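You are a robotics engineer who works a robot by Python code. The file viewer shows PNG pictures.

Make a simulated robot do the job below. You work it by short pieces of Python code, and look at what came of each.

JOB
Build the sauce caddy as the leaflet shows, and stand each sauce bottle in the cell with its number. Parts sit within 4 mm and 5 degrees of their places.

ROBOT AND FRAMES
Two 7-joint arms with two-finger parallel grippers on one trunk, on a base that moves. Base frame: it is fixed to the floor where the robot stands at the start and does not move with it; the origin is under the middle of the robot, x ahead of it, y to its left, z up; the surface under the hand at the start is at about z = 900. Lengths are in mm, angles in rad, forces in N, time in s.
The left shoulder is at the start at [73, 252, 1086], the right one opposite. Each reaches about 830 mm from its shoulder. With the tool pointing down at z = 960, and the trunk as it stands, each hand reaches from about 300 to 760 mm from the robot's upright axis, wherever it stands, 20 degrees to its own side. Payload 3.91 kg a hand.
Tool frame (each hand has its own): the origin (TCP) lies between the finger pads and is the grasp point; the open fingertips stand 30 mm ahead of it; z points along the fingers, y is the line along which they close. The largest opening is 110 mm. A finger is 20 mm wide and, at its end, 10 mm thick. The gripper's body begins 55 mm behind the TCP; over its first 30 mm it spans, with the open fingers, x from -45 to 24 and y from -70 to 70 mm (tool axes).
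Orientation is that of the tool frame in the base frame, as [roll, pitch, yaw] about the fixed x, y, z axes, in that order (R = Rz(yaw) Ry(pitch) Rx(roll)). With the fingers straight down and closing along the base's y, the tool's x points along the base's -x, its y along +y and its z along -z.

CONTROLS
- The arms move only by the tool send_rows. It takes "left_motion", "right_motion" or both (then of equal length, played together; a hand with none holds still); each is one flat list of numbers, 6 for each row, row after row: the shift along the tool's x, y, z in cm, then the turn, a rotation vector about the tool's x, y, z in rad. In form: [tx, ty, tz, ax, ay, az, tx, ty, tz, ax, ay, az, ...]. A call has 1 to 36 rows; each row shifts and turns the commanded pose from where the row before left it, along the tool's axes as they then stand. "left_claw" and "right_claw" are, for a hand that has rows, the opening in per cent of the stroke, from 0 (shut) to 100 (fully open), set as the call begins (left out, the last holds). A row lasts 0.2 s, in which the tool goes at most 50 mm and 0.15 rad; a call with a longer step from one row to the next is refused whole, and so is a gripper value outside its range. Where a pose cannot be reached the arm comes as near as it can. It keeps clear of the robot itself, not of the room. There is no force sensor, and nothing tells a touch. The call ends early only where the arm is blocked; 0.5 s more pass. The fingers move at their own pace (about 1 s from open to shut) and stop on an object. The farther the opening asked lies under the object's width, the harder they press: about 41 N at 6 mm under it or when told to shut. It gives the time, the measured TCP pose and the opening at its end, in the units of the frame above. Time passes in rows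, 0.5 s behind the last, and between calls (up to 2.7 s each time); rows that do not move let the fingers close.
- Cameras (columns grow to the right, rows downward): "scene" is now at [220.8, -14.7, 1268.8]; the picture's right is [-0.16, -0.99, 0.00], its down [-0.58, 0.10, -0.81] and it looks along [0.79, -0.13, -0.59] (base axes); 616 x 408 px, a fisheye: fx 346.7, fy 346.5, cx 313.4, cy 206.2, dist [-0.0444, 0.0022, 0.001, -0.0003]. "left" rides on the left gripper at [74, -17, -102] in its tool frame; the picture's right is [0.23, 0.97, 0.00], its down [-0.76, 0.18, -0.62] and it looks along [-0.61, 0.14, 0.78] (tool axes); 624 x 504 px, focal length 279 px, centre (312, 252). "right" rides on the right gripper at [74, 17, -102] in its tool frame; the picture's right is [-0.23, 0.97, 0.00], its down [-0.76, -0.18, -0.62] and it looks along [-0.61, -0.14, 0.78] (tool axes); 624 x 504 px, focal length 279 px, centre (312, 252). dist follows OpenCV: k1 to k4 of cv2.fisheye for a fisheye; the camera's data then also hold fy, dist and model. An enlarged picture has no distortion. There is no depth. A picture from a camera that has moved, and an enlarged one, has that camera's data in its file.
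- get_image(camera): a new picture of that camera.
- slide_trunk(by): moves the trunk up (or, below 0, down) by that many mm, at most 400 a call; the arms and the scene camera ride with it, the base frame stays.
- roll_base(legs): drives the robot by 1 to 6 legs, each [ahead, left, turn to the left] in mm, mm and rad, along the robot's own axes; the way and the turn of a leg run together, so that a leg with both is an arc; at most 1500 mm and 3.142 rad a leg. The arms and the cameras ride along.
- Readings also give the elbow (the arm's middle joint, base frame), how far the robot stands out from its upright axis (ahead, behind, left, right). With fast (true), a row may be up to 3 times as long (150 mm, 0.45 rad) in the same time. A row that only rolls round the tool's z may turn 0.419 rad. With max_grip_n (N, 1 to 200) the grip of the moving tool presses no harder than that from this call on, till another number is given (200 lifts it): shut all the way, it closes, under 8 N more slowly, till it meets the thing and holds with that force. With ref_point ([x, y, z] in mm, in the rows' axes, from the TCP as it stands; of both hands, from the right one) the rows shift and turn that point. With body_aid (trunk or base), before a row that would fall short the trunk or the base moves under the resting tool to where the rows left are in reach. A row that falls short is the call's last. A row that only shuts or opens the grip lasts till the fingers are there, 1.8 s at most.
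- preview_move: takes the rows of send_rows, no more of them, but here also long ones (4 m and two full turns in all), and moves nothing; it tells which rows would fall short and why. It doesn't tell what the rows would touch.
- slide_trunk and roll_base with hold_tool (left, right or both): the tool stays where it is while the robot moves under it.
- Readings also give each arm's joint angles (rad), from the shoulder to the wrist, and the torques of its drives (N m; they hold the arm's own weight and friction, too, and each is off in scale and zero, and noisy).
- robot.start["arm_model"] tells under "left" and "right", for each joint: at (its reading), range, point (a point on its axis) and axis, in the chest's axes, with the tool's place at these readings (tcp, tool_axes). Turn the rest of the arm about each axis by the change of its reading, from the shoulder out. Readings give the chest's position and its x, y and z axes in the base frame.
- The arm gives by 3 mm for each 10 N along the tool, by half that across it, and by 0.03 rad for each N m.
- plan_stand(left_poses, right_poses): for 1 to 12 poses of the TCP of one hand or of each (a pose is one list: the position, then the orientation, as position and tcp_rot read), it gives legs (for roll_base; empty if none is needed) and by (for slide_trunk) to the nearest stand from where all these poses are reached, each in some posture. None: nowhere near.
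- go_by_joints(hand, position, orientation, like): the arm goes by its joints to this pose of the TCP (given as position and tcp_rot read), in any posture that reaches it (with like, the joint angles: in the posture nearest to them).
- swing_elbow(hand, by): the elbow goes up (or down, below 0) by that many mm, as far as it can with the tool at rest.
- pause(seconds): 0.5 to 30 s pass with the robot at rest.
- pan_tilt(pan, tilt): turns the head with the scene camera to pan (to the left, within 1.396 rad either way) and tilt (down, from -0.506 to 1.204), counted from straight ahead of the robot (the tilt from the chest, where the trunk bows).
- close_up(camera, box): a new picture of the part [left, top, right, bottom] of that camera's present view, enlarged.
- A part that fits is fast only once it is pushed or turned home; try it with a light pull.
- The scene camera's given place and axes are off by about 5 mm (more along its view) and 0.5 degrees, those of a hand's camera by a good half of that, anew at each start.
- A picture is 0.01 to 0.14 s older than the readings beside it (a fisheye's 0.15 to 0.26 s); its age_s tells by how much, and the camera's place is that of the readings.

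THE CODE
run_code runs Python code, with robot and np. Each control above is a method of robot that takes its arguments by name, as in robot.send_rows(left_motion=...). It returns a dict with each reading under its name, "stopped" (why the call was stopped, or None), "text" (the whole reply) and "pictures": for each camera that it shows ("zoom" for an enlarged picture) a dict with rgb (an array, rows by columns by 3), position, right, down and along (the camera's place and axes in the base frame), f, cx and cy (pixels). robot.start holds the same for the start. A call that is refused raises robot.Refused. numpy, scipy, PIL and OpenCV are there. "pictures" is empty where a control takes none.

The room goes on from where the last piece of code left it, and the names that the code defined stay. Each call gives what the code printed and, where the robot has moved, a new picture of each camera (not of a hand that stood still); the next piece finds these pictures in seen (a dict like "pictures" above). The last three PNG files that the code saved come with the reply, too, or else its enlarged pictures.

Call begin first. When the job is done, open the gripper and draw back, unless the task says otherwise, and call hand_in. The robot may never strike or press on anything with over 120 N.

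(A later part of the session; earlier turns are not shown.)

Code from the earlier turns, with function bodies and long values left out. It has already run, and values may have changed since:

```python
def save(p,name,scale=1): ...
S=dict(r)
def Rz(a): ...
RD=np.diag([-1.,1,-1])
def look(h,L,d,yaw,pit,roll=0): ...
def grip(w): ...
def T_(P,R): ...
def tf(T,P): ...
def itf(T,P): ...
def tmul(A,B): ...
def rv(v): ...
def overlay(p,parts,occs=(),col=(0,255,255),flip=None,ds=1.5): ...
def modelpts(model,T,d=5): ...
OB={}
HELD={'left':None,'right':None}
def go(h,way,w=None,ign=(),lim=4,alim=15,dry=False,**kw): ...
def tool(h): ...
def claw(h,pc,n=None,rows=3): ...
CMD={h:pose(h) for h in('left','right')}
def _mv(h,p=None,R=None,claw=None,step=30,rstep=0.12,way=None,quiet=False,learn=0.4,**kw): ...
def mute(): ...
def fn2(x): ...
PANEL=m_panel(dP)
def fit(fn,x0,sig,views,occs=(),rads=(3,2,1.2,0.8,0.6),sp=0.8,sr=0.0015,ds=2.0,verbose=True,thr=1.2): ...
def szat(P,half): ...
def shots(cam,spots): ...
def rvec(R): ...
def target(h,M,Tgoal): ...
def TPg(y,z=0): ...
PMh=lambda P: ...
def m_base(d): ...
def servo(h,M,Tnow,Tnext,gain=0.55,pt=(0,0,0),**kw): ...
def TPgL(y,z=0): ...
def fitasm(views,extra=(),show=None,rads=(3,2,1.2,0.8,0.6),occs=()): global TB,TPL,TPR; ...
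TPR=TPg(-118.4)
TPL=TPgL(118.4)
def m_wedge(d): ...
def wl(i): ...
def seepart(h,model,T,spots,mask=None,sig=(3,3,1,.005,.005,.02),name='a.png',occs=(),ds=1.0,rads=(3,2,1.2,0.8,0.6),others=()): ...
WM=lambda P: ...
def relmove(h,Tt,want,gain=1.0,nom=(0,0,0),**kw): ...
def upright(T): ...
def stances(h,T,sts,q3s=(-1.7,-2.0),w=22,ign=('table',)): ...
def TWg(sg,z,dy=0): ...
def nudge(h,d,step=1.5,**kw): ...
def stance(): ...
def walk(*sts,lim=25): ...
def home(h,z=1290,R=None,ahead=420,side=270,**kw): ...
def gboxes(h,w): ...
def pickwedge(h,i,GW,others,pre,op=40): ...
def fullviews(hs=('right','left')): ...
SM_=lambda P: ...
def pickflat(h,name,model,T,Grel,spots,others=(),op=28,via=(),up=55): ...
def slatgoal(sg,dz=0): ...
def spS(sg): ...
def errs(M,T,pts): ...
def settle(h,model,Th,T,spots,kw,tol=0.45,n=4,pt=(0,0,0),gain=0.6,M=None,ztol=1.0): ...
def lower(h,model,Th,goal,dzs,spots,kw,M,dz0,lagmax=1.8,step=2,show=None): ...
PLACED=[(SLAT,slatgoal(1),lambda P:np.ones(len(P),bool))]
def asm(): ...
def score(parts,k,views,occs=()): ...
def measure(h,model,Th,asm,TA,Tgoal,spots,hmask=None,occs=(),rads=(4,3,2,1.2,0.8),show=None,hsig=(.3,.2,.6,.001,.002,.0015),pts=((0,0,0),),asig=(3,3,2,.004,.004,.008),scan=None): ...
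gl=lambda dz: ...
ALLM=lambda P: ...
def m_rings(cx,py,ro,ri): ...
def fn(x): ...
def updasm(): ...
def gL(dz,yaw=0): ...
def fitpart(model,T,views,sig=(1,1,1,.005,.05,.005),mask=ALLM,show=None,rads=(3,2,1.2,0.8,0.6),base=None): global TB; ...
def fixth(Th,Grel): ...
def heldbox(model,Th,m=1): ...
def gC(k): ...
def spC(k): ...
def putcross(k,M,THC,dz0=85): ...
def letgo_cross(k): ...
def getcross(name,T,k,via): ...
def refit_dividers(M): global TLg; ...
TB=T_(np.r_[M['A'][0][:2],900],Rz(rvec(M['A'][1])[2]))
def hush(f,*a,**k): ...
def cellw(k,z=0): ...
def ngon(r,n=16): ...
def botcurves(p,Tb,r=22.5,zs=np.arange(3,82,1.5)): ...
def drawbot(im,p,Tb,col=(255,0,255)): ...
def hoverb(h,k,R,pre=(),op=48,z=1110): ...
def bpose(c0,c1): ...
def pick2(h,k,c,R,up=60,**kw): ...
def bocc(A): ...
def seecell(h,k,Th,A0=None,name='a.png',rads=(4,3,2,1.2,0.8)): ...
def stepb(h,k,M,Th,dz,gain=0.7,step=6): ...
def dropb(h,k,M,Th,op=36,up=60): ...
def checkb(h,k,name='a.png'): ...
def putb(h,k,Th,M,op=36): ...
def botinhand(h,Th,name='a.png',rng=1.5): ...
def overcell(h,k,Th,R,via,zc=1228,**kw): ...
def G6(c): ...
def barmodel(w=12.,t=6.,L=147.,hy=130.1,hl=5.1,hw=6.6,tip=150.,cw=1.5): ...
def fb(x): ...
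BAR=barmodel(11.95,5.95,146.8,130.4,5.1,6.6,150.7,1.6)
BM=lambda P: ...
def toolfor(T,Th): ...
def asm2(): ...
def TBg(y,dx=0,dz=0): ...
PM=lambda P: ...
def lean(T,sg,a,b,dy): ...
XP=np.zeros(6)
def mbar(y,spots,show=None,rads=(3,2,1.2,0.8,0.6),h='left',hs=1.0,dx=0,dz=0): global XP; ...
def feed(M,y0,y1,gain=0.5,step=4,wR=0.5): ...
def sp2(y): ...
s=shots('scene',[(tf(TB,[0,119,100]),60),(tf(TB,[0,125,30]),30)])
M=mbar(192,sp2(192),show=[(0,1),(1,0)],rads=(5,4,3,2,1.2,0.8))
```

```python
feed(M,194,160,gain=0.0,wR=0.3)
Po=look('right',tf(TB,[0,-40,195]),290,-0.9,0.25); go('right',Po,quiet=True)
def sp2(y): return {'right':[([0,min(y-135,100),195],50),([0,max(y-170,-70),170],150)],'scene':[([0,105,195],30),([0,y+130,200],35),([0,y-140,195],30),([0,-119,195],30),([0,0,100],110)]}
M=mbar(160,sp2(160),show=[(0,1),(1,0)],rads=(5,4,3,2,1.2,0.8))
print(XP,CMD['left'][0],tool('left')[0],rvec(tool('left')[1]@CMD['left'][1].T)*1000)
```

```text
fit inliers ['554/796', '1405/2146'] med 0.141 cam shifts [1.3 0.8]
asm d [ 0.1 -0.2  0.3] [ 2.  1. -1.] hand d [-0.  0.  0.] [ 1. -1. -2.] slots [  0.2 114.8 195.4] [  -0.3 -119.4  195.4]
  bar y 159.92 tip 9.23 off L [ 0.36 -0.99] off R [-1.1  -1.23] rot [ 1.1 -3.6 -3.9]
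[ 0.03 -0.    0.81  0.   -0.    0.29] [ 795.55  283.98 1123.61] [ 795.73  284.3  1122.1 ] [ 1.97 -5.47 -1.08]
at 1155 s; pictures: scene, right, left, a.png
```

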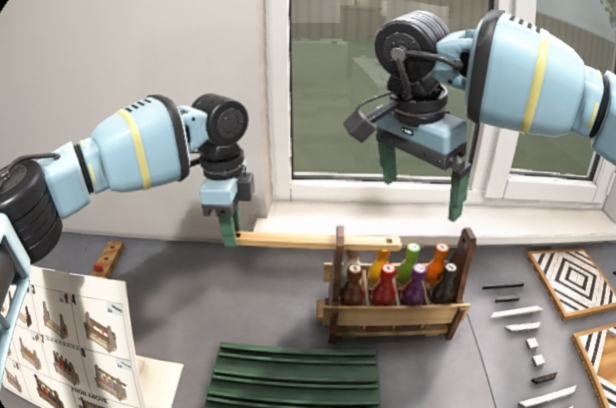

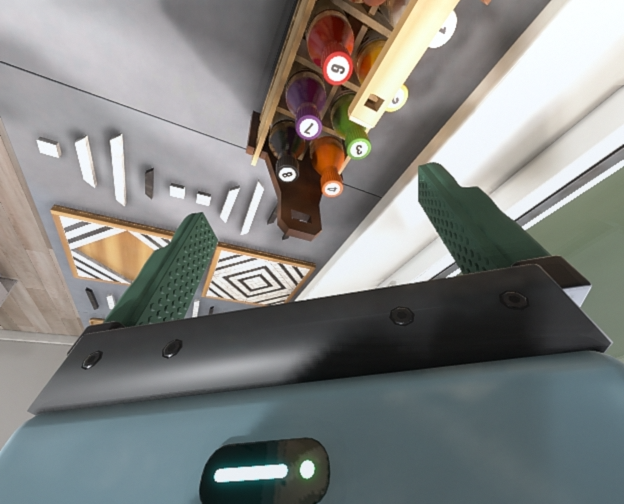

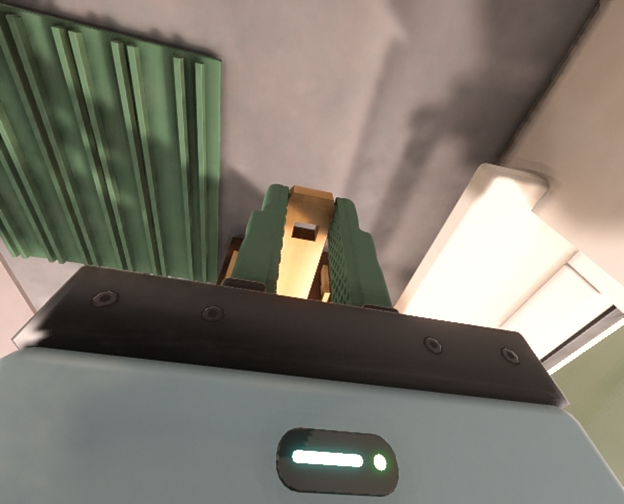

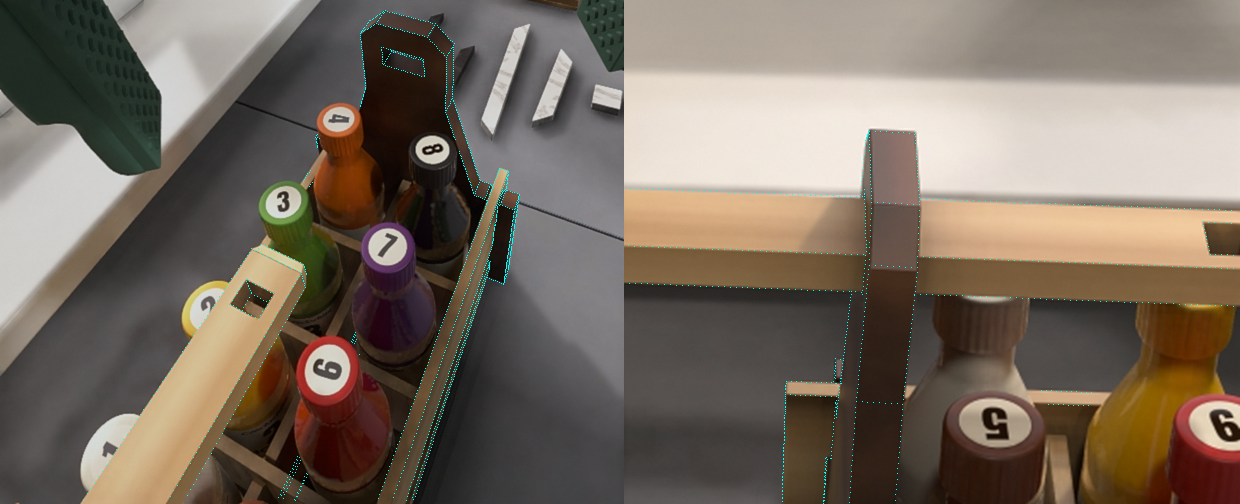

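```python
Po=look('right',tf(TB,[0,-115,195]),270,-0.85,0.3); print(Po[0]); go('right',Po,quiet=True)
feed(M,160,120,gain=0.8,wR=0.4)
def sp2(y): return {'right':[([0,max(min(y-135,-60),-112),195],60),([0,-70,170],150)],'scene':[([0,105,195],30),([0,y+130,200],35),([0,y-140,195],30),([0,-119,195],30),([0,0,100],110)]}
M=mbar(120,sp2(120),rads=(5,4,3,2,1.2,0.8))
assert abs(M['rel'][0][1]-120)<3.5 and M['sl'][1]>113
feed(M,120,80,gain=0.6,wR=0.4)
M=mbar(80,sp2(80),show=[(0,1),(1,0)],rads=(5,4,3,2,1.2,0.8))
print(XP,CMD['left'][0],tool('left')[0],rvec(tool('left')[1]@CMD['left'][1].T)*1000)
```

```text
[ 738.49  -87.75 1227.7 ]
fit inliers ['468/657', '1382/2159'] med 0.142 cam shifts [1.2 0.9]
asm d [ 0.2 -0.7  0.1] [3. 1. 0.] hand d [-0. -0. -0.] [ 1. -1. -0.] slots [ -0.2 113.6 195.4] [  -0.3 -119.   195.4]
  bar y 120.92 tip -29.77 off L [ 0.19 -0.05] off R [-2.41 -0.04] rot [-0.2 -3.9 -7.6]
fit inliers ['560/726', '1689/2490'] med 0.133 cam shifts [1.9 1.4]
asm d [-0.5 -0.8 -0.1] [ 2.  2. -2.] hand d [-0.  0.  0.] [ 0.  1. -2.] slots [ -0.2 112.7 195.3] [  -0.5 -119.2  195.4]
  bar y 79.86 tip -70.84 off L [0.78 0.18] off R [ 0.53 -0.64] rot [ 3.2 -3.1  1.9]
[ 0.04 -0.01  1.54  0.   -0.    0.15] [ 794.79  203.32 1124.16] [ 795.19  203.69 1122.71] [ 2.05 -2.82 -2.8 ]
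at 1162 s; pictures: scene, right, left, m.png, a.png
```

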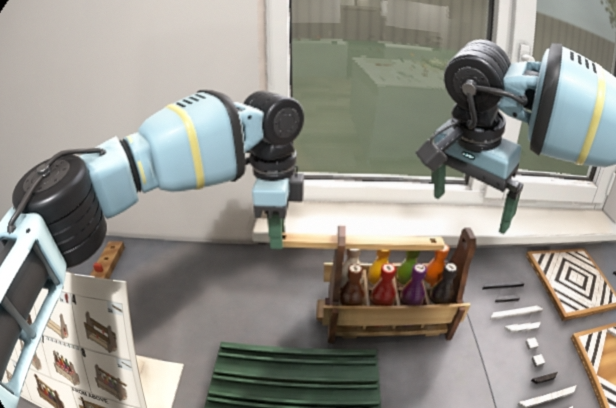

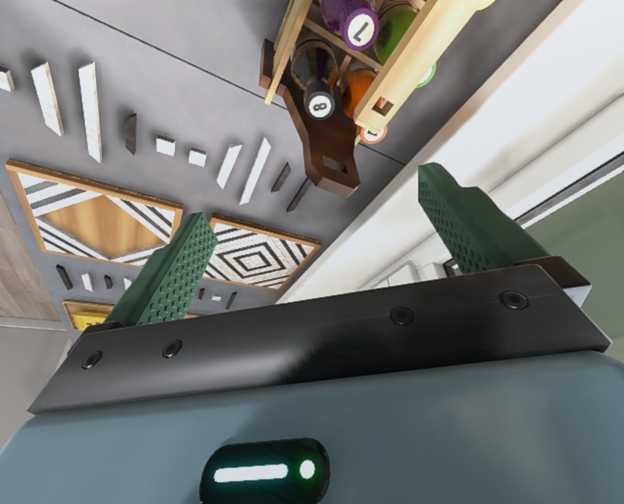

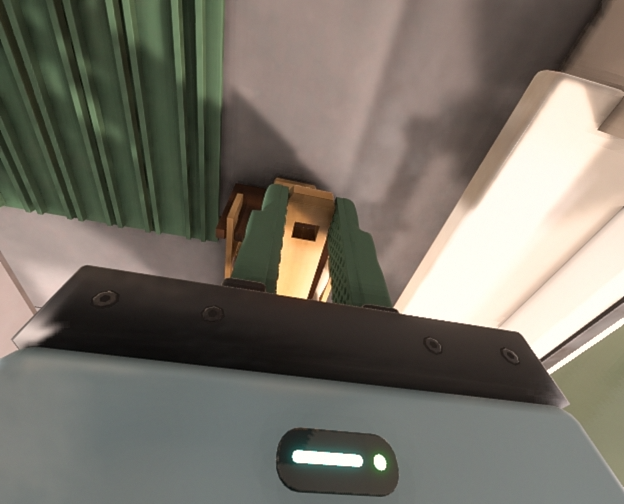

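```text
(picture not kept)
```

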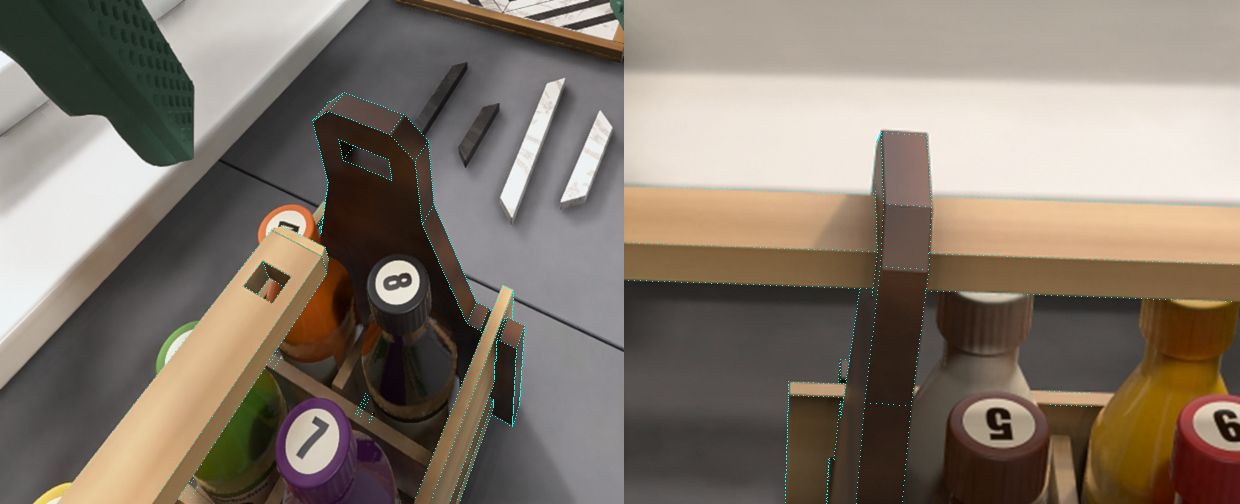

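```python
feed(M,80,62,gain=0.7,wR=0.3,step=3)
M=mbar(62,sp2(62),rads=(5,4,3,2,1.2,0.8))
assert abs(M['rel'][0][1]-62)<3.5 and M['sl'][1]>111
feed(M,62,45,gain=0.6,wR=0.4,step=3)
sp3={'right':[([0,-110,195],45),([0,-70,170],150)],'scene':[([0,135,195],35),([0,-110,195],30),([0,0,100],110)],'left':[([0,135,195],90)]}
M=mbar(45,sp3,show=[(0,0),(1,0)],rads=(4,3,2,1.2,0.8))
print(XP,CMD['left'][0],tool('left')[0],rvec(tool('left')[1]@CMD['left'][1].T)*1000)
```

```text
fit inliers ['603/768', '1789/2674'] med 0.146 cam shifts [2.  2.8]
asm d [ 0.4 -1.2 -0.2] [ 2.  2. -0.] hand d [-0.  0.  0.] [1. 1. 0.] slots [ -0.1 112.5 195.3] [  -0.3 -119.3  195.4]
  bar y 62.17 tip -88.53 off L [-0.44  1.01] off R [-0.63 -0.78] rot [ 7.3 -3.2  2.5]
fit inliers ['643/835', '1287/2062', '101/129'] med 0.142 cam shifts [1.1 1.8 0. ]
asm d [-1.9 -1.3 -0.5] [ 0.  4. -0.] hand d [ 0.2 -0.1  0.1] [1. 3. 2.] slots [  0.1 112.5 195.3] [  -0.3 -119.3  195.4]
  bar y 43.83 tip -106.87 off L [0.52 0.1 ] off R [-0.59  0.26] rot [-1.1 -2.8 -2.3]
[ 0.05 -0.    1.6   0.   -0.    0.09] [ 794.74  168.41 1122.99] [ 794.59  167.32 1121.52] [-1.44 -1.76 -2.26]
at 1166 s; pictures: scene, left, m.png, a.png
```

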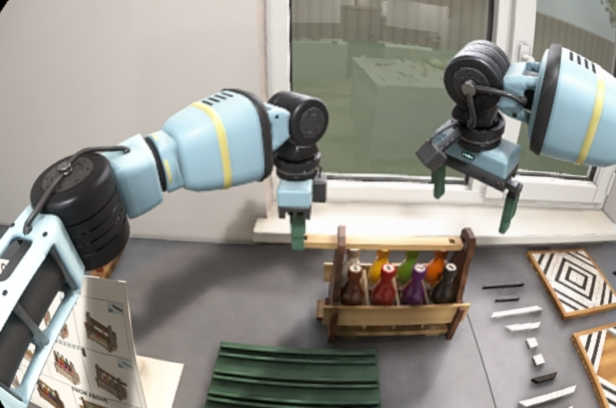

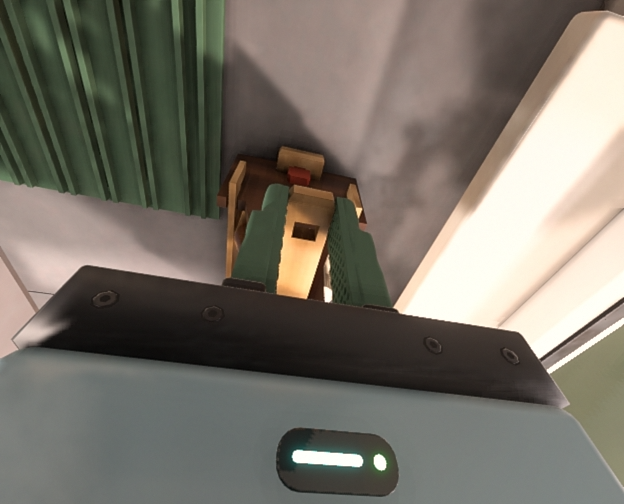

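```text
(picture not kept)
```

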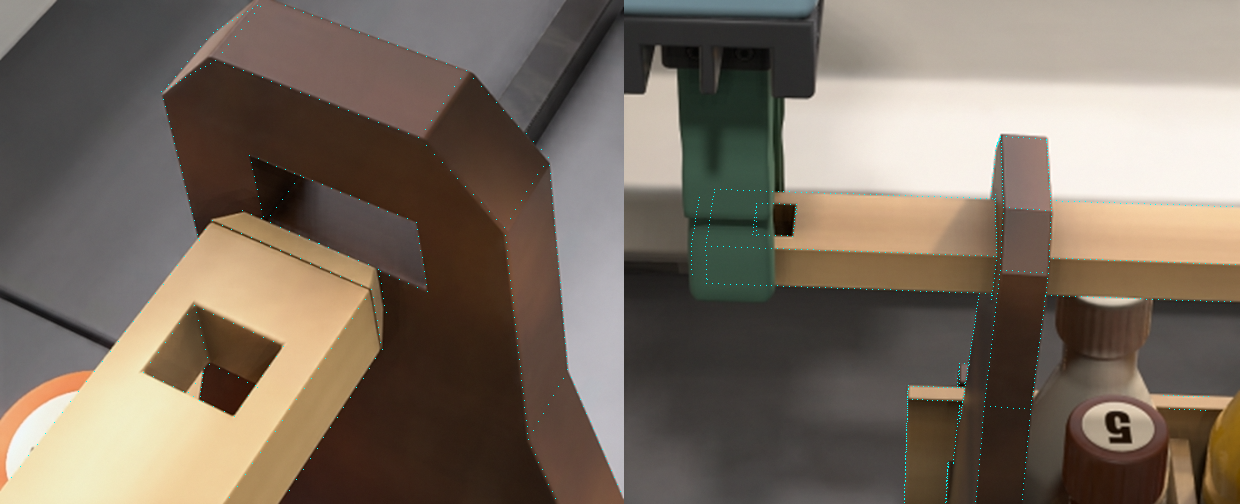

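```python
feed(M,44,34,gain=0.0,wR=0.0,step=1.5)
M=mbar(34,sp3,show=[(0,0),(1,1)],rads=(4,3,2,1.2,0.8))
print(XP,CMD['left'][0],tool('left')[0],rvec(tool('left')[1]@CMD['left'][1].T)*1000)
```

```text
fit inliers ['575/773', '1240/1989', '152/199'] med 0.143 cam shifts [1.8 1.3 0. ]
asm d [-0.7 -0.4  1.1] [ 1.  3. -0.] hand d [ 0.2 -0.2  0.1] [1. 3. 2.] slots [  0.1 112.7 195.3] [  -0.2 -119.3  195.4]
  bar y 33.68 tip -117.02 off L [ 0.37 -0.36] off R [-0.92  0.06] rot [-2.2 -1.8 -2.5]
[ 0.04 -0.    1.51  0.   -0.    0.06] [ 794.83  158.55 1122.99] [ 795.59  157.91 1122.79] [-2.17 -1.22 -2.43]
at 1168 s; pictures: scene, left, a.png
```

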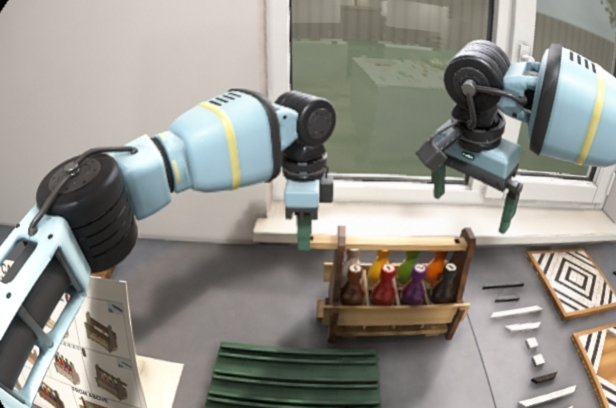

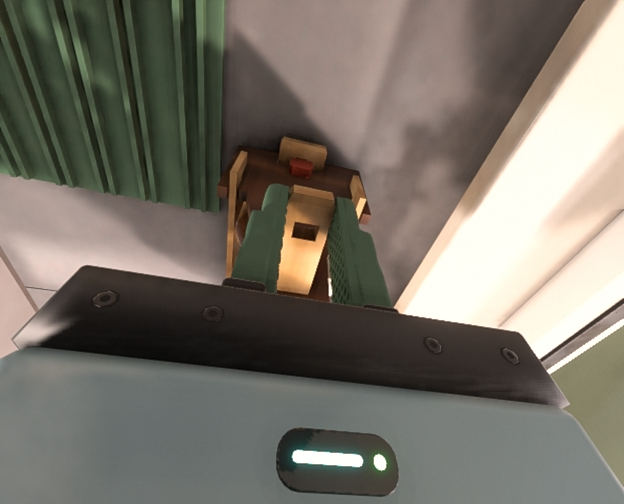

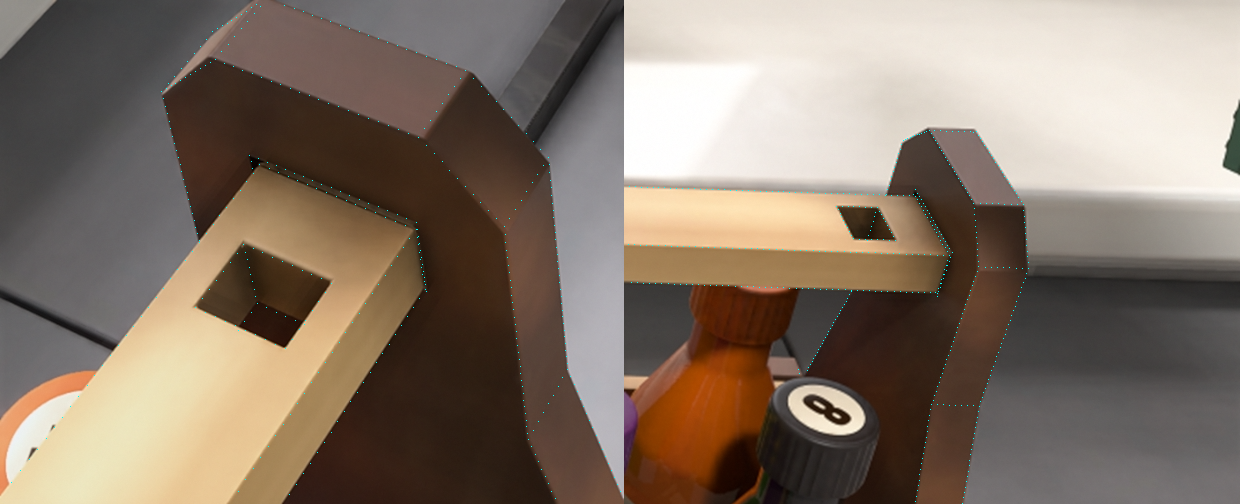

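```python
feed(M,34,18,gain=0.0,wR=0.3,step=1.5)
M=mbar(18,sp3,rads=(4,3,2,1.2,0.8))
assert abs(M['rel'][0][1]-18)<3 and M['sr'][1]>-124
Po=look('right',tf(TB,[0,-135,195]),250,0.0,0.0); print(Po[0]); go('right',Po,quiet=True)
sp4={'right':[([0,-130,195],50),([0,-100,150],150)],'scene':[([0,130,195],30),([0,-125,195],30),([0,0,100],110)],'left':[([0,125,195],70),([0,125,100],110)]}
M=mbar(18,sp4,show=[(0,0),(2,0)],rads=(4,3,2,1.2,0.8))
print(XP,CMD['left'][0],tool('left')[0],rvec(tool('left')[1]@CMD['left'][1].T)*1000)
```

```text
fit inliers ['538/738', '1189/1914', '202/266'] med 0.143 cam shifts [1.6 2.1 0. ]
asm d [-1.7 -0.6 -0.2] [ 1.  2. -1.] hand d [ 0.3 -0.1 -0. ] [1. 3. 4.] slots [  0.1 112.5 195.3] [  -0.2 -119.3  195.4]
  bar y 19.63 tip -131.06 off L [ 0.97 -0.41] off R [-0.47  0.09] rot [-2.6 -1.6 -3.5]
[ 777.32 -166.86 1224.25]
fit inliers ['766/1142', '1177/1909', '406/637'] med 0.156 cam shifts [0.9 1.4 0. ]
asm d [-1.7 -0.3  0.2] [0. 2. 1.] hand d [ 0.4 -0.1 -0. ] [1. 3. 4.] slots [  0.9 112.8 195.3] [  -0.2 -119.3  195.4]
  bar y 19.46 tip -131.23 off L [ 0.53 -0.42] off R [-0.6   0.05] rot [-2.3 -1.3 -5.2]
[ 0.04  0.    1.39  0.   -0.    0.06] [ 794.88  142.79 1123.01] [ 795.27  143.93 1121.53] [-3.68 -1.95 -3.75]
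at 1172 s; pictures: scene, right, left, m.png, a.png
```

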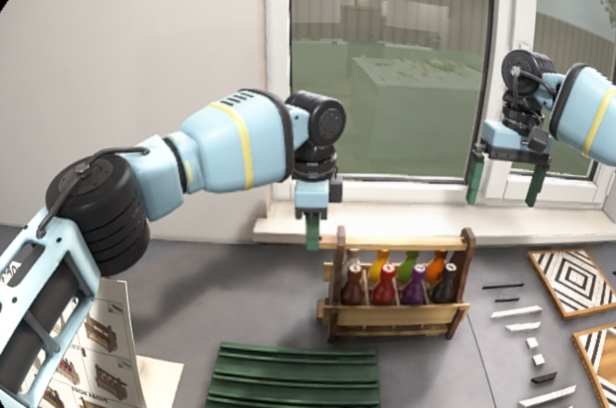

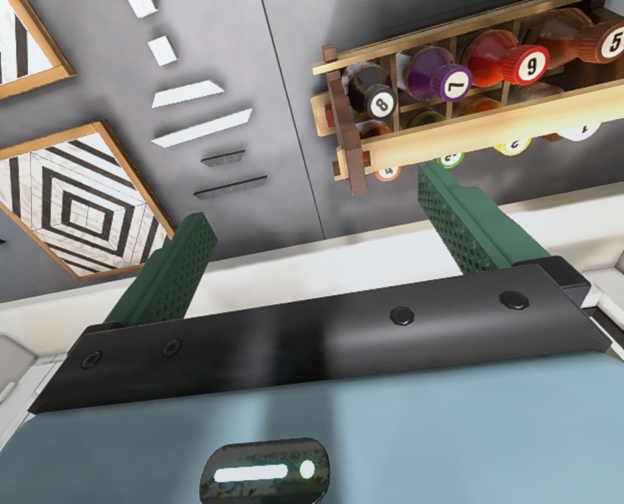

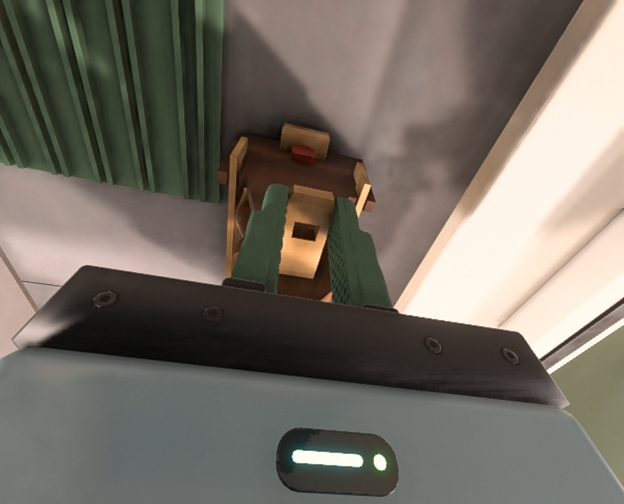

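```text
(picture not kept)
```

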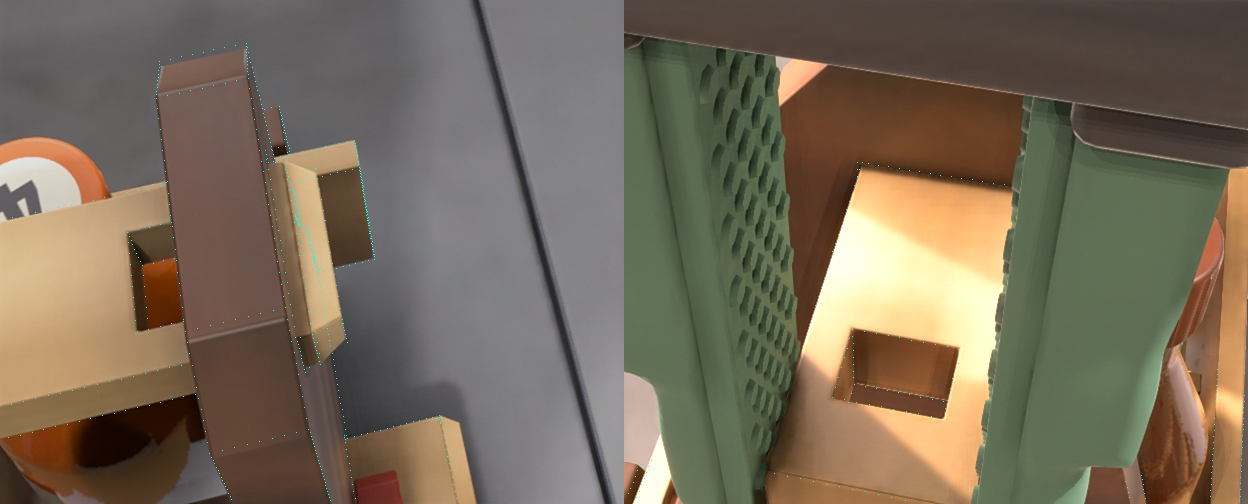

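```python
feed(M,19.5,5,gain=0.0,wR=0.0,step=2)
M=mbar(5,sp4,rads=(4,3,2,1.2,0.8))
assert abs(M['rel'][0][1]-5)<3 and M['sr'][1]>-124
y=M['rel'][0][1]; nudge('left',[0.06,-(y+5.5),0],step=1.5,quiet=True)
M=mbar(-5,sp4,show=[(0,0),(1,0)],rads=(4,3,2,1.2,0.8))
print(XP,CMD['left'][0],tool('left')[0],rvec(tool('left')[1]@CMD['left'][1].T)*1000)
```

```text
fit inliers ['694/1032', '1166/1942', '514/761'] med 0.153 cam shifts [0.8 1.9 0. ]
asm d [-1.1 -0.8  0.5] [ 1.  1. -0.] hand d [ 0.2 -0.2  0.1] [1. 6. 1.] slots [  1.1 112.  195.3] [  -0.4 -120.9  195.4]
  bar y 4.54 tip -146.16 off L [ 0.04 -0.16] off R [ 0.22 -1.22] rot [ 4.1 -0.9 -1.5]
fit inliers ['726/1057', '1201/1962', '578/840'] med 0.148 cam shifts [0.9 1.5 0. ]
asm d [-0.9 -0.8  1.2] [-1.  1.  1.] hand d [ 0.3 -0.2  0.1] [1. 4. 3.] slots [  1.2 113.4 195.3] [  -0.3 -119.5  195.4]
  bar y -5.08 tip -155.77 off L [ 0.54 -0.4 ] off R [-0.18 -0.08] rot [-1.6  0.1 -5.1]
[ 0.04  0.    1.22  0.   -0.   -0.17] [ 795.04  118.29 1123.01] [ 796.3   119.13 1122.66] [-5.13 -1.02 -4.2 ]
at 1176 s; pictures: scene, left, m.png, a.png
```

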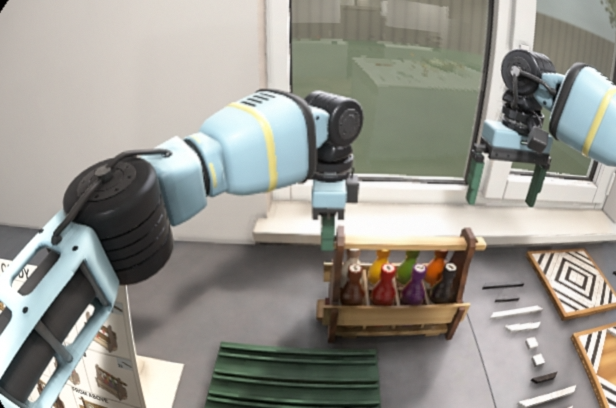

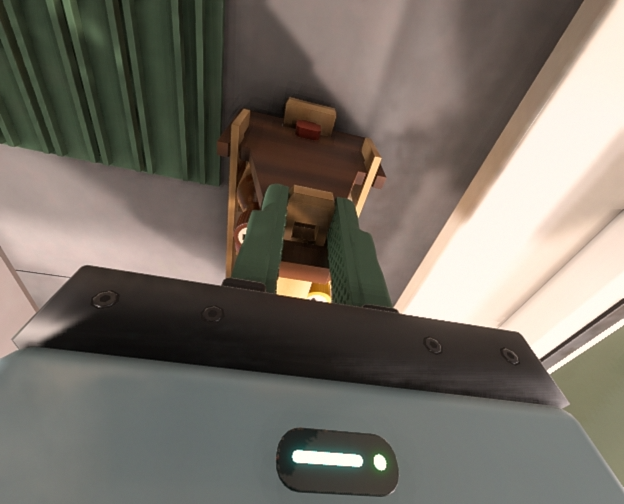

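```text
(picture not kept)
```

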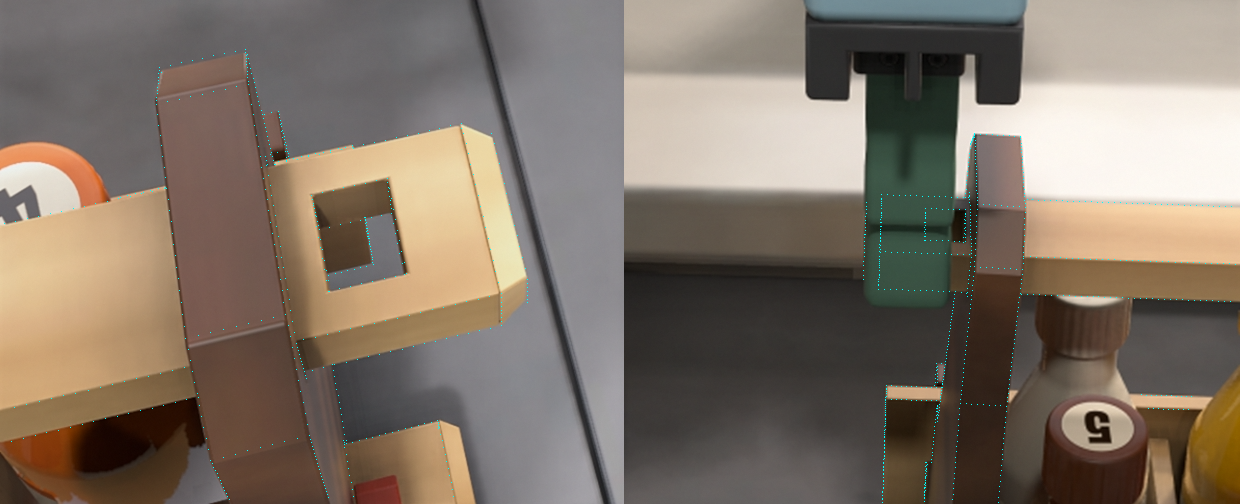

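```python
nudge('left',[-0.05,5.2,0],step=1.2,quiet=True)
M=mbar(0,sp4,show=[(0,0),(1,0)],rads=(5,4,3,2,1.2,0.8))
print(XP,CMD['left'][0],tool('left')[0],rvec(tool('left')[1]@CMD['left'][1].T)*1000)
```

```text
fit inliers ['694/1053', '1159/1935', '565/819'] med 0.16 cam shifts [1.  2.3 0. ]
asm d [-1.1  0.3  1.1] [ 1. -0.  2.] hand d [ 0.4 -0.2 -0.2] [1. 6. 1.] slots [  1.2 114.4 195.4] [  -0.4 -119.3  195.4]
  bar y -0.43 tip -151.13 off L [ 0.2  -0.11] off R [ 0.18 -0.3 ] rot [ 0.8  0.3 -2.7]
[ 0.03  0.    1.18  0.   -0.    0.01] [ 794.99  123.49 1123.01] [ 795.47  124.33 1122.93] [-3.25 -2.02 -3.7 ]
at 1178 s; pictures: scene, left, a.png
```

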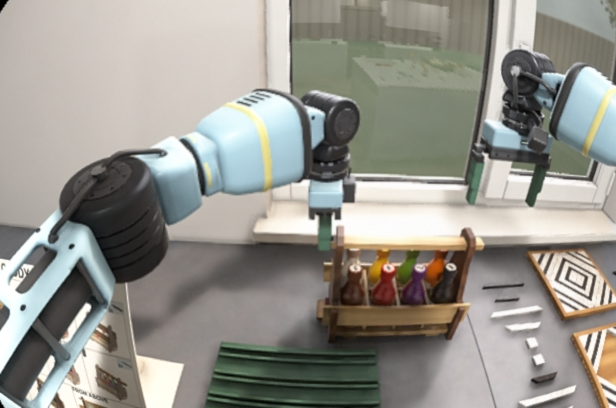

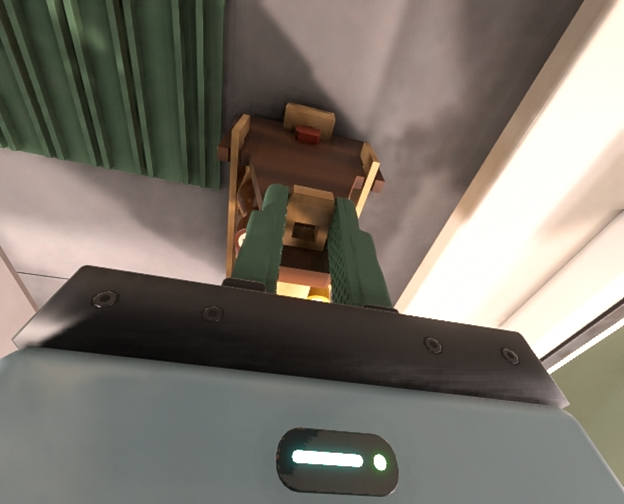

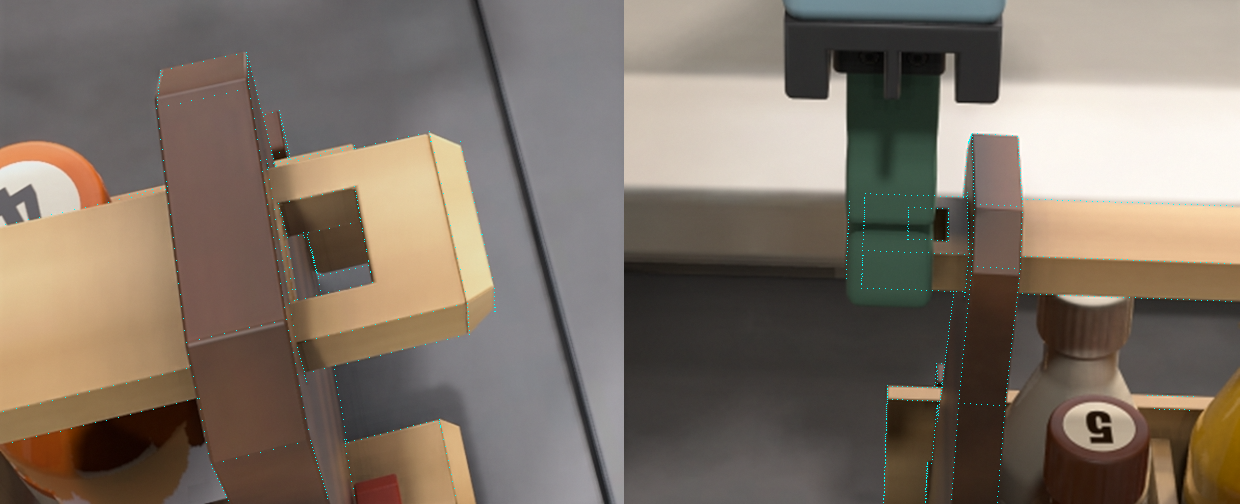

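```python
claw('left',31,rows=4); HELD['left']=None
TBAR=T_([0.3,-0.4,194.7],Rz(-0.004)); OB['bar']=modelpts(BAR[:1],tmul(TB,TBAR))
_mv('left',CMD['left'][0]+[0,1,20],step=5,learn=0,quiet=True); _mv('left',CMD['left'][0]+[0,0,35],step=15,quiet=True)
Rp=TB[1]@RD; Pp=tf(TB,[0.8,119,206+30])
go('left',[(Pp+[0,5,45],Rz(-0.8)@RD),(Pp+[0,0,25],Rp)])
def mfree(spots,show=None,rads=(4,3,2,1.2,0.8,0.6),h='left',extra=()):
    """caddy, both panels and the free bar"""
    global XP,TBAR
    groups=[]
    for cam,sp_ in spots.items():
        g=shots(cam,[(tf(TB,P),hf) for P,hf in sp_])
        for p in g: p['sp']=(1e-3,1e-6) if cam==h else ((3,0.005) if cam=='scene' else (2,0.004))
        groups.append(g)
    Tt=tool(h); oc=bocc(TB)+[(grip(S[c+'_width']),tool(c)) for c in('left','right')]; X0=XP.copy(); B0=TBAR
    def poses(x):
        A=(TB[0]+x[:3],rv(x[3:6])@TB[1]); z=X0+x[12:18]
        return A,(B0[0]+x[6:9],rv(x[9:12])@B0[1]),lean(TPL,1,*z[:3]),lean(TPR,-1,*z[3:])
    def f(x):
        A,H,L,R=poses(x); a=asm()
        return [(m,tmul(A,T),mk) for m,T,mk in [a[0],(PANEL,L,PM),(PANEL,R,PM)]+PLACED[:2]+[(BAR,H,BM)]+list(extra)]
    sig=np.r_[3,3,2,.003,.003,.008,[.7,2,.3,.001,.003,.004],[.015,.003,.7]*2]
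    x,sd,vw=fit(f,np.zeros(18),sig,groups,occs=oc,rads=rads)
    A,H,L,R=poses(x); XP=X0+x[12:18]; TBAR=H
    print('asm d',(A[0]-TB[0]).round(1),(x[3:6]*1000).round(0),'bar',H[0].round(2),(rvec(H[1])*1000).round(0))
    for nm,T in(('L',L),('R',R)): print('  panel',nm,'foot y',tf(T,[0,0,0])[1].round(1),'slot',tf(T,[0,0,195.65]).round(1))
    if show: save(np.hstack([overlay(vw[a][b],f(x),oc[:-2])[:504] if vw[a][b]['rgb'].shape[0]==504 else overlay(vw[a][b],f(x),oc[:-2])[56:560] for a,b in show]),'a.png')
    else: mute()
    return dict(A=A,Tt=Tt,L=L,R=R,H=H,vw=vw,parts=f(x))
sp5={'left':[([0,119,195],70),([-30,110,90],110)],'scene':[([0,125,195],30),([0,119,60],35),([0,-125,195],30),([0,0,100],110)],'right':[([0,-130,195],50),([0,-100,150],150)]}
M=mfree(sp5,show=[(0,0),(1,0)]); print('tip',itf(M['A'],tf(M['Tt'],[0,0,30])),S['left_width'])
```

```text
left width 34.3
left at [ 796.3  103.8 1160.5] err [-0.  -0.3 -0.5] [ 3. -2.  3.] w 34.3 q [1.9, -0.19, -1.64, 0.52, 1.74, -1.68, 0.73] el [ 547.  284. 1315.]
fit inliers ['524/764', '1630/2657', '702/1060'] med 0.147 cam shifts [0.  1.9 0.5]
asm d [-1.  -0.3  0.7] [ 2. -1.  2.] bar [  0.55  -0.4  194.54] [-0.  1. -9.]
  panel L foot y 120.5 slot [  0.7 114.3 195.4]
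  panel R foot y -119.1 slot [  -0.4 -119.3  195.4]
tip [  2.22 119.43 229.69] 34.3
at 1185 s; pictures: scene, left, a.png
```

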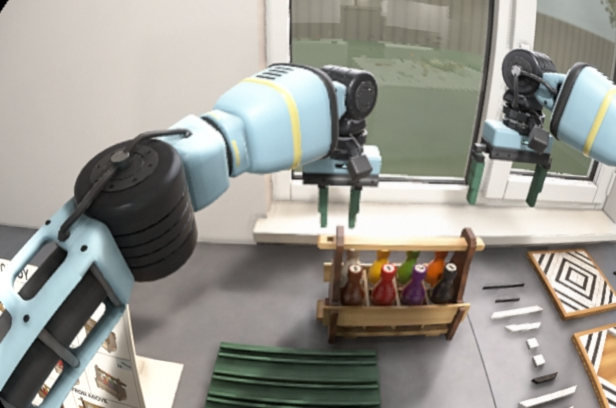

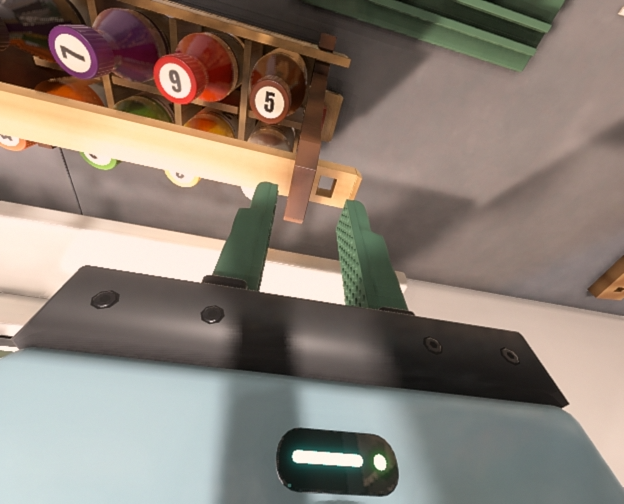

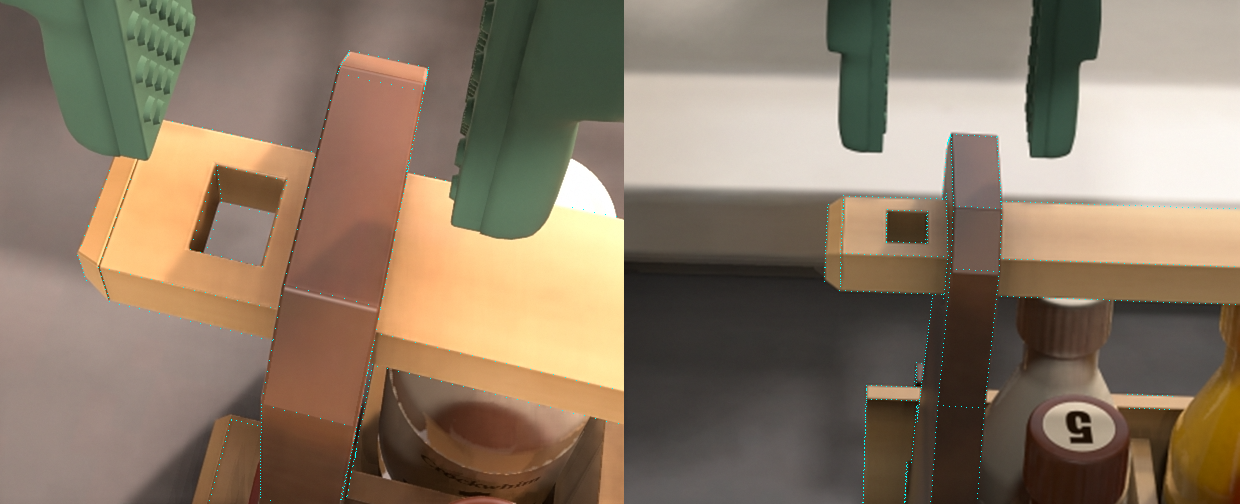

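```python
nudge('left',[-1,0,-23],step=5,quiet=True)
nudge('left',[-0.05,8.5,0],step=1.2,quiet=True)
M=mfree(sp5,show=[(0,0),(1,0)],rads=(5,4,3,2,1.2,0.8)); print('tip',itf(M['A'],tf(M['Tt'],[0,0,30])),S['left_width'])
```

```text
fit inliers ['387/580', '1566/2620', '694/1035'] med 0.15 cam shifts [0.  1.8 1. ]
asm d [-0.9  0.7  0.8] [-2. -1.  2.] bar [  0.52   1.54 194.67] [ -0.   2. -10.]
  panel L foot y 119.8 slot [  0.8 116.6 195.4]
  panel R foot y -120.0 slot [  -0.5 -117.5  195.4]
tip [  0.17 127.33 207.14] 34.4
at 1189 s; pictures: scene, left, a.png
```

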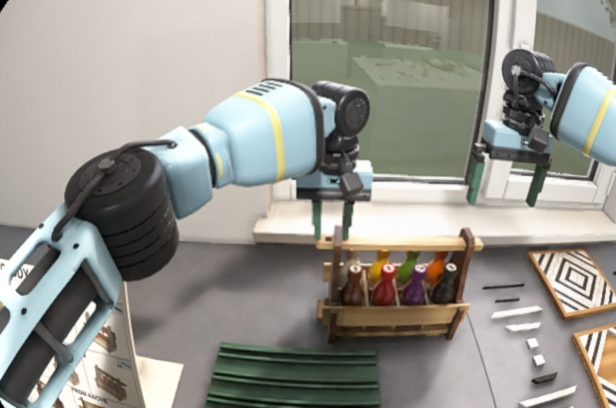

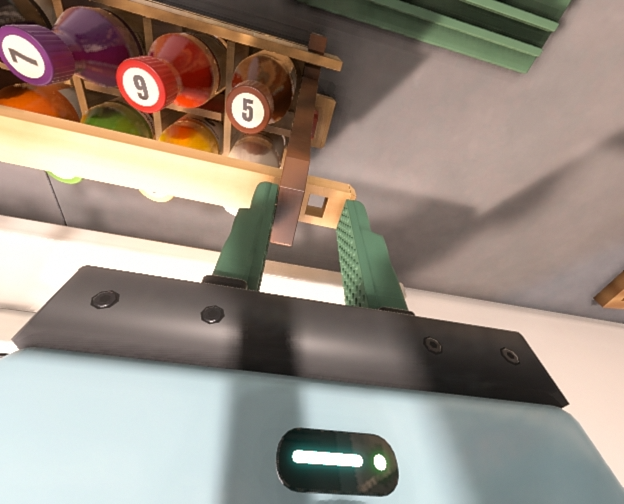

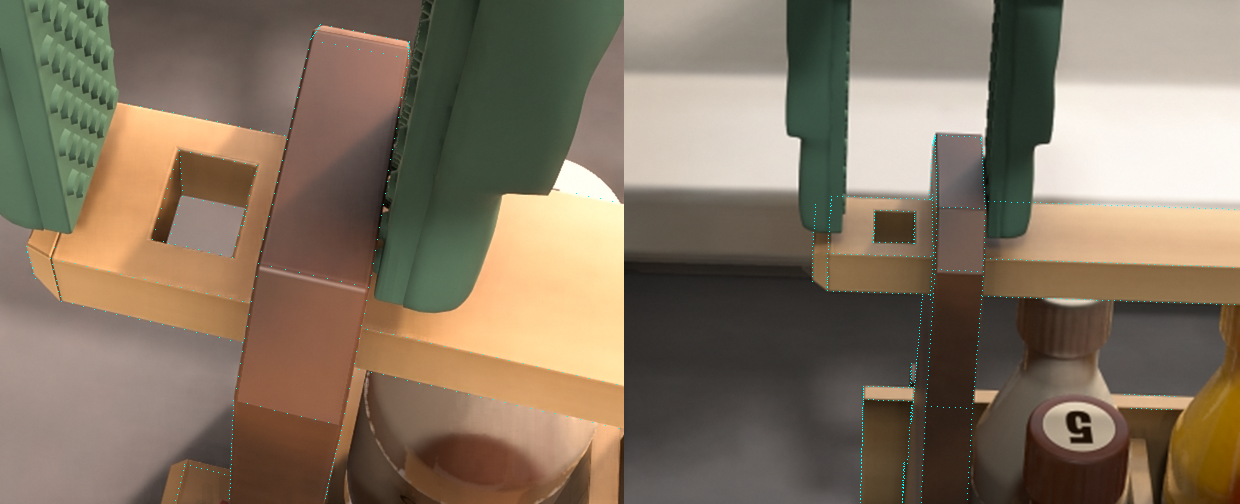

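```python
Pr=tf(TB,[0,-106-17.2,237])
go('right',[(Pr+[0,0,40],Rp)],claw=31,quiet=True)
go('right',[(Pr+[0,0,24],Rp)],step=8)
sp6={'right':[([0,-119,195],70),([-30,-110,90],110)],'scene':[([0,125,195],30),([0,119,60],35),([0,-125,195],30),([0,0,100],110)],'left':[([0,119,195],70),([-30,110,90],110)]}
M=mfree(sp6,h='right',show=[(0,0),(1,2)]); e=itf(M['A'],tf(M['Tt'],[0,0,30])); print('tip',e,S['right_width'])
```

```text
right at [ 797.8 -137.7 1159.9] err [-0.4  0.4 -1.1] [-1. -1.  2.] w 34.1 q [1.97, 0.52, -1.75, 1.09, -1.35, 1.62, -2.61] el [ 521. -273. 1327.]
fit inliers ['541/785', '1544/2611', '451/684'] med 0.15 cam shifts [0.  2.3 3.6]
asm d [-0.2 -0.5 -1.4] [-3. -1.  0.] bar [  0.65   2.02 194.46] [-0.  2. -7.]
  panel L foot y 119.9 slot [  0.7 117.4 195.5]
  panel R foot y -119.7 slot [  -0.4 -116.8  195.4]
tip [  -0.02 -123.05  230.91] 34.1
at 1191 s; pictures: scene, right, a.png
```

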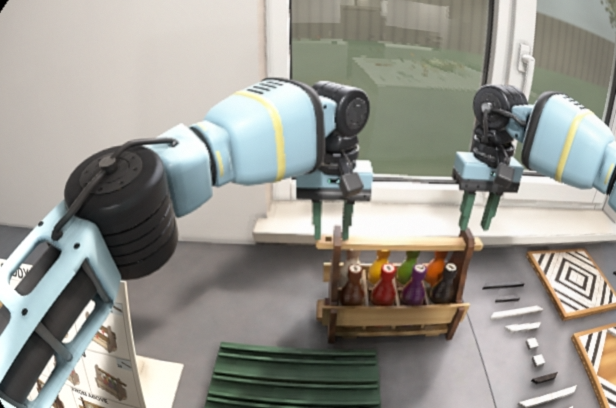

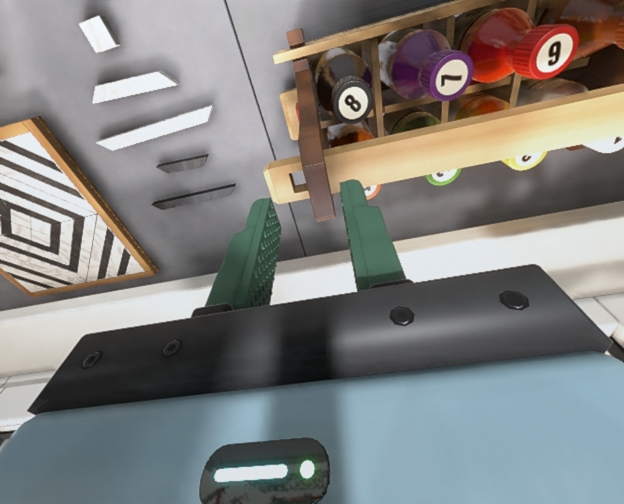

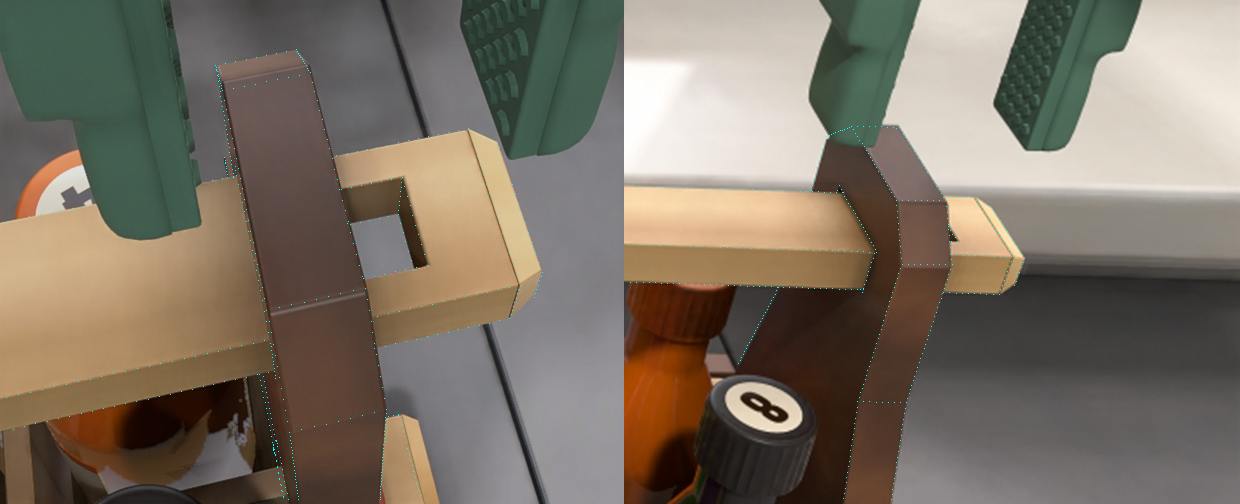

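```python
nudge('right',[0,0,-24],step=5,quiet=True)
nudge('right',[0.05,-7.3,0],step=1.2,quiet=True)
M=mfree(sp6,h='right',rads=(4,3,2,1.2,0.8)); print('tip',itf(M['A'],tf(M['Tt'],[0,0,30])))
nudge('left',[0,2.2,0],step=0.7,quiet=True)
M=mfree(sp6,h='right',show=[(1,0),(1,2)],rads=(4,3,2,1.2,0.8)); print('tip',itf(M['A'],tf(M['Tt'],[0,0,30])))
for h in('left','right'): print(h,tool(h)[0]-CMD[h][0],rvec(tool(h)[1]@CMD[h][1].T)*1000)
```

```text
fit inliers ['532/761', '1502/2544', '419/612'] med 0.158 cam shifts [0.  1.6 3.4]
asm d [-0.3 -0.7 -0.6] [-4. -0.  0.] bar [  0.86   0.47 194.15] [ 0.  2. -7.]
  panel L foot y 120.1 slot [  0.8 117.1 195.4]
  panel R foot y -119.1 slot [  -0.6 -118.5  195.4]
tip [  -0.73 -129.83  208.27]
fit inliers ['522/766', '1513/2567', '470/698'] med 0.165 cam shifts [0.  1.2 2.7]
asm d [-0.3 -0.3 -0.5] [-3.  0.  0.] bar [  0.92   0.37 194.1 ] [ 1.  3. -8.]
  panel L foot y 119.8 slot [  0.9 118.6 195.5]
  panel R foot y -119.0 slot [  -0.6 -118.6  195.4]
tip [  -0.76 -129.91  208.32]
left [-1.08  0.63 -0.54] [ 2.72 -1.56 -0.8 ]
right [-0.85  0.85  1.64] [-0.54 -1.2   2.03]
at 1196 s; pictures: scene, right, m.png, a.png
```

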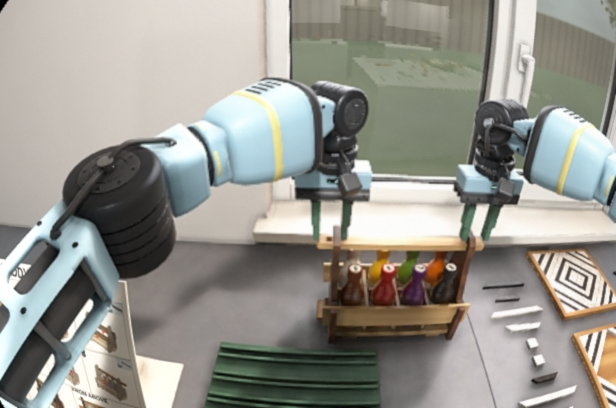

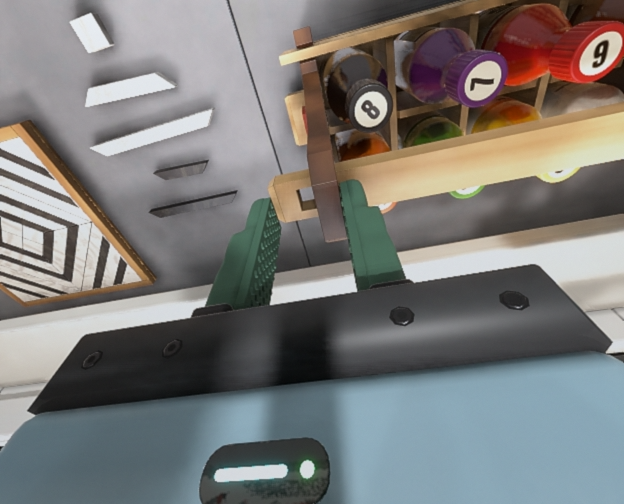

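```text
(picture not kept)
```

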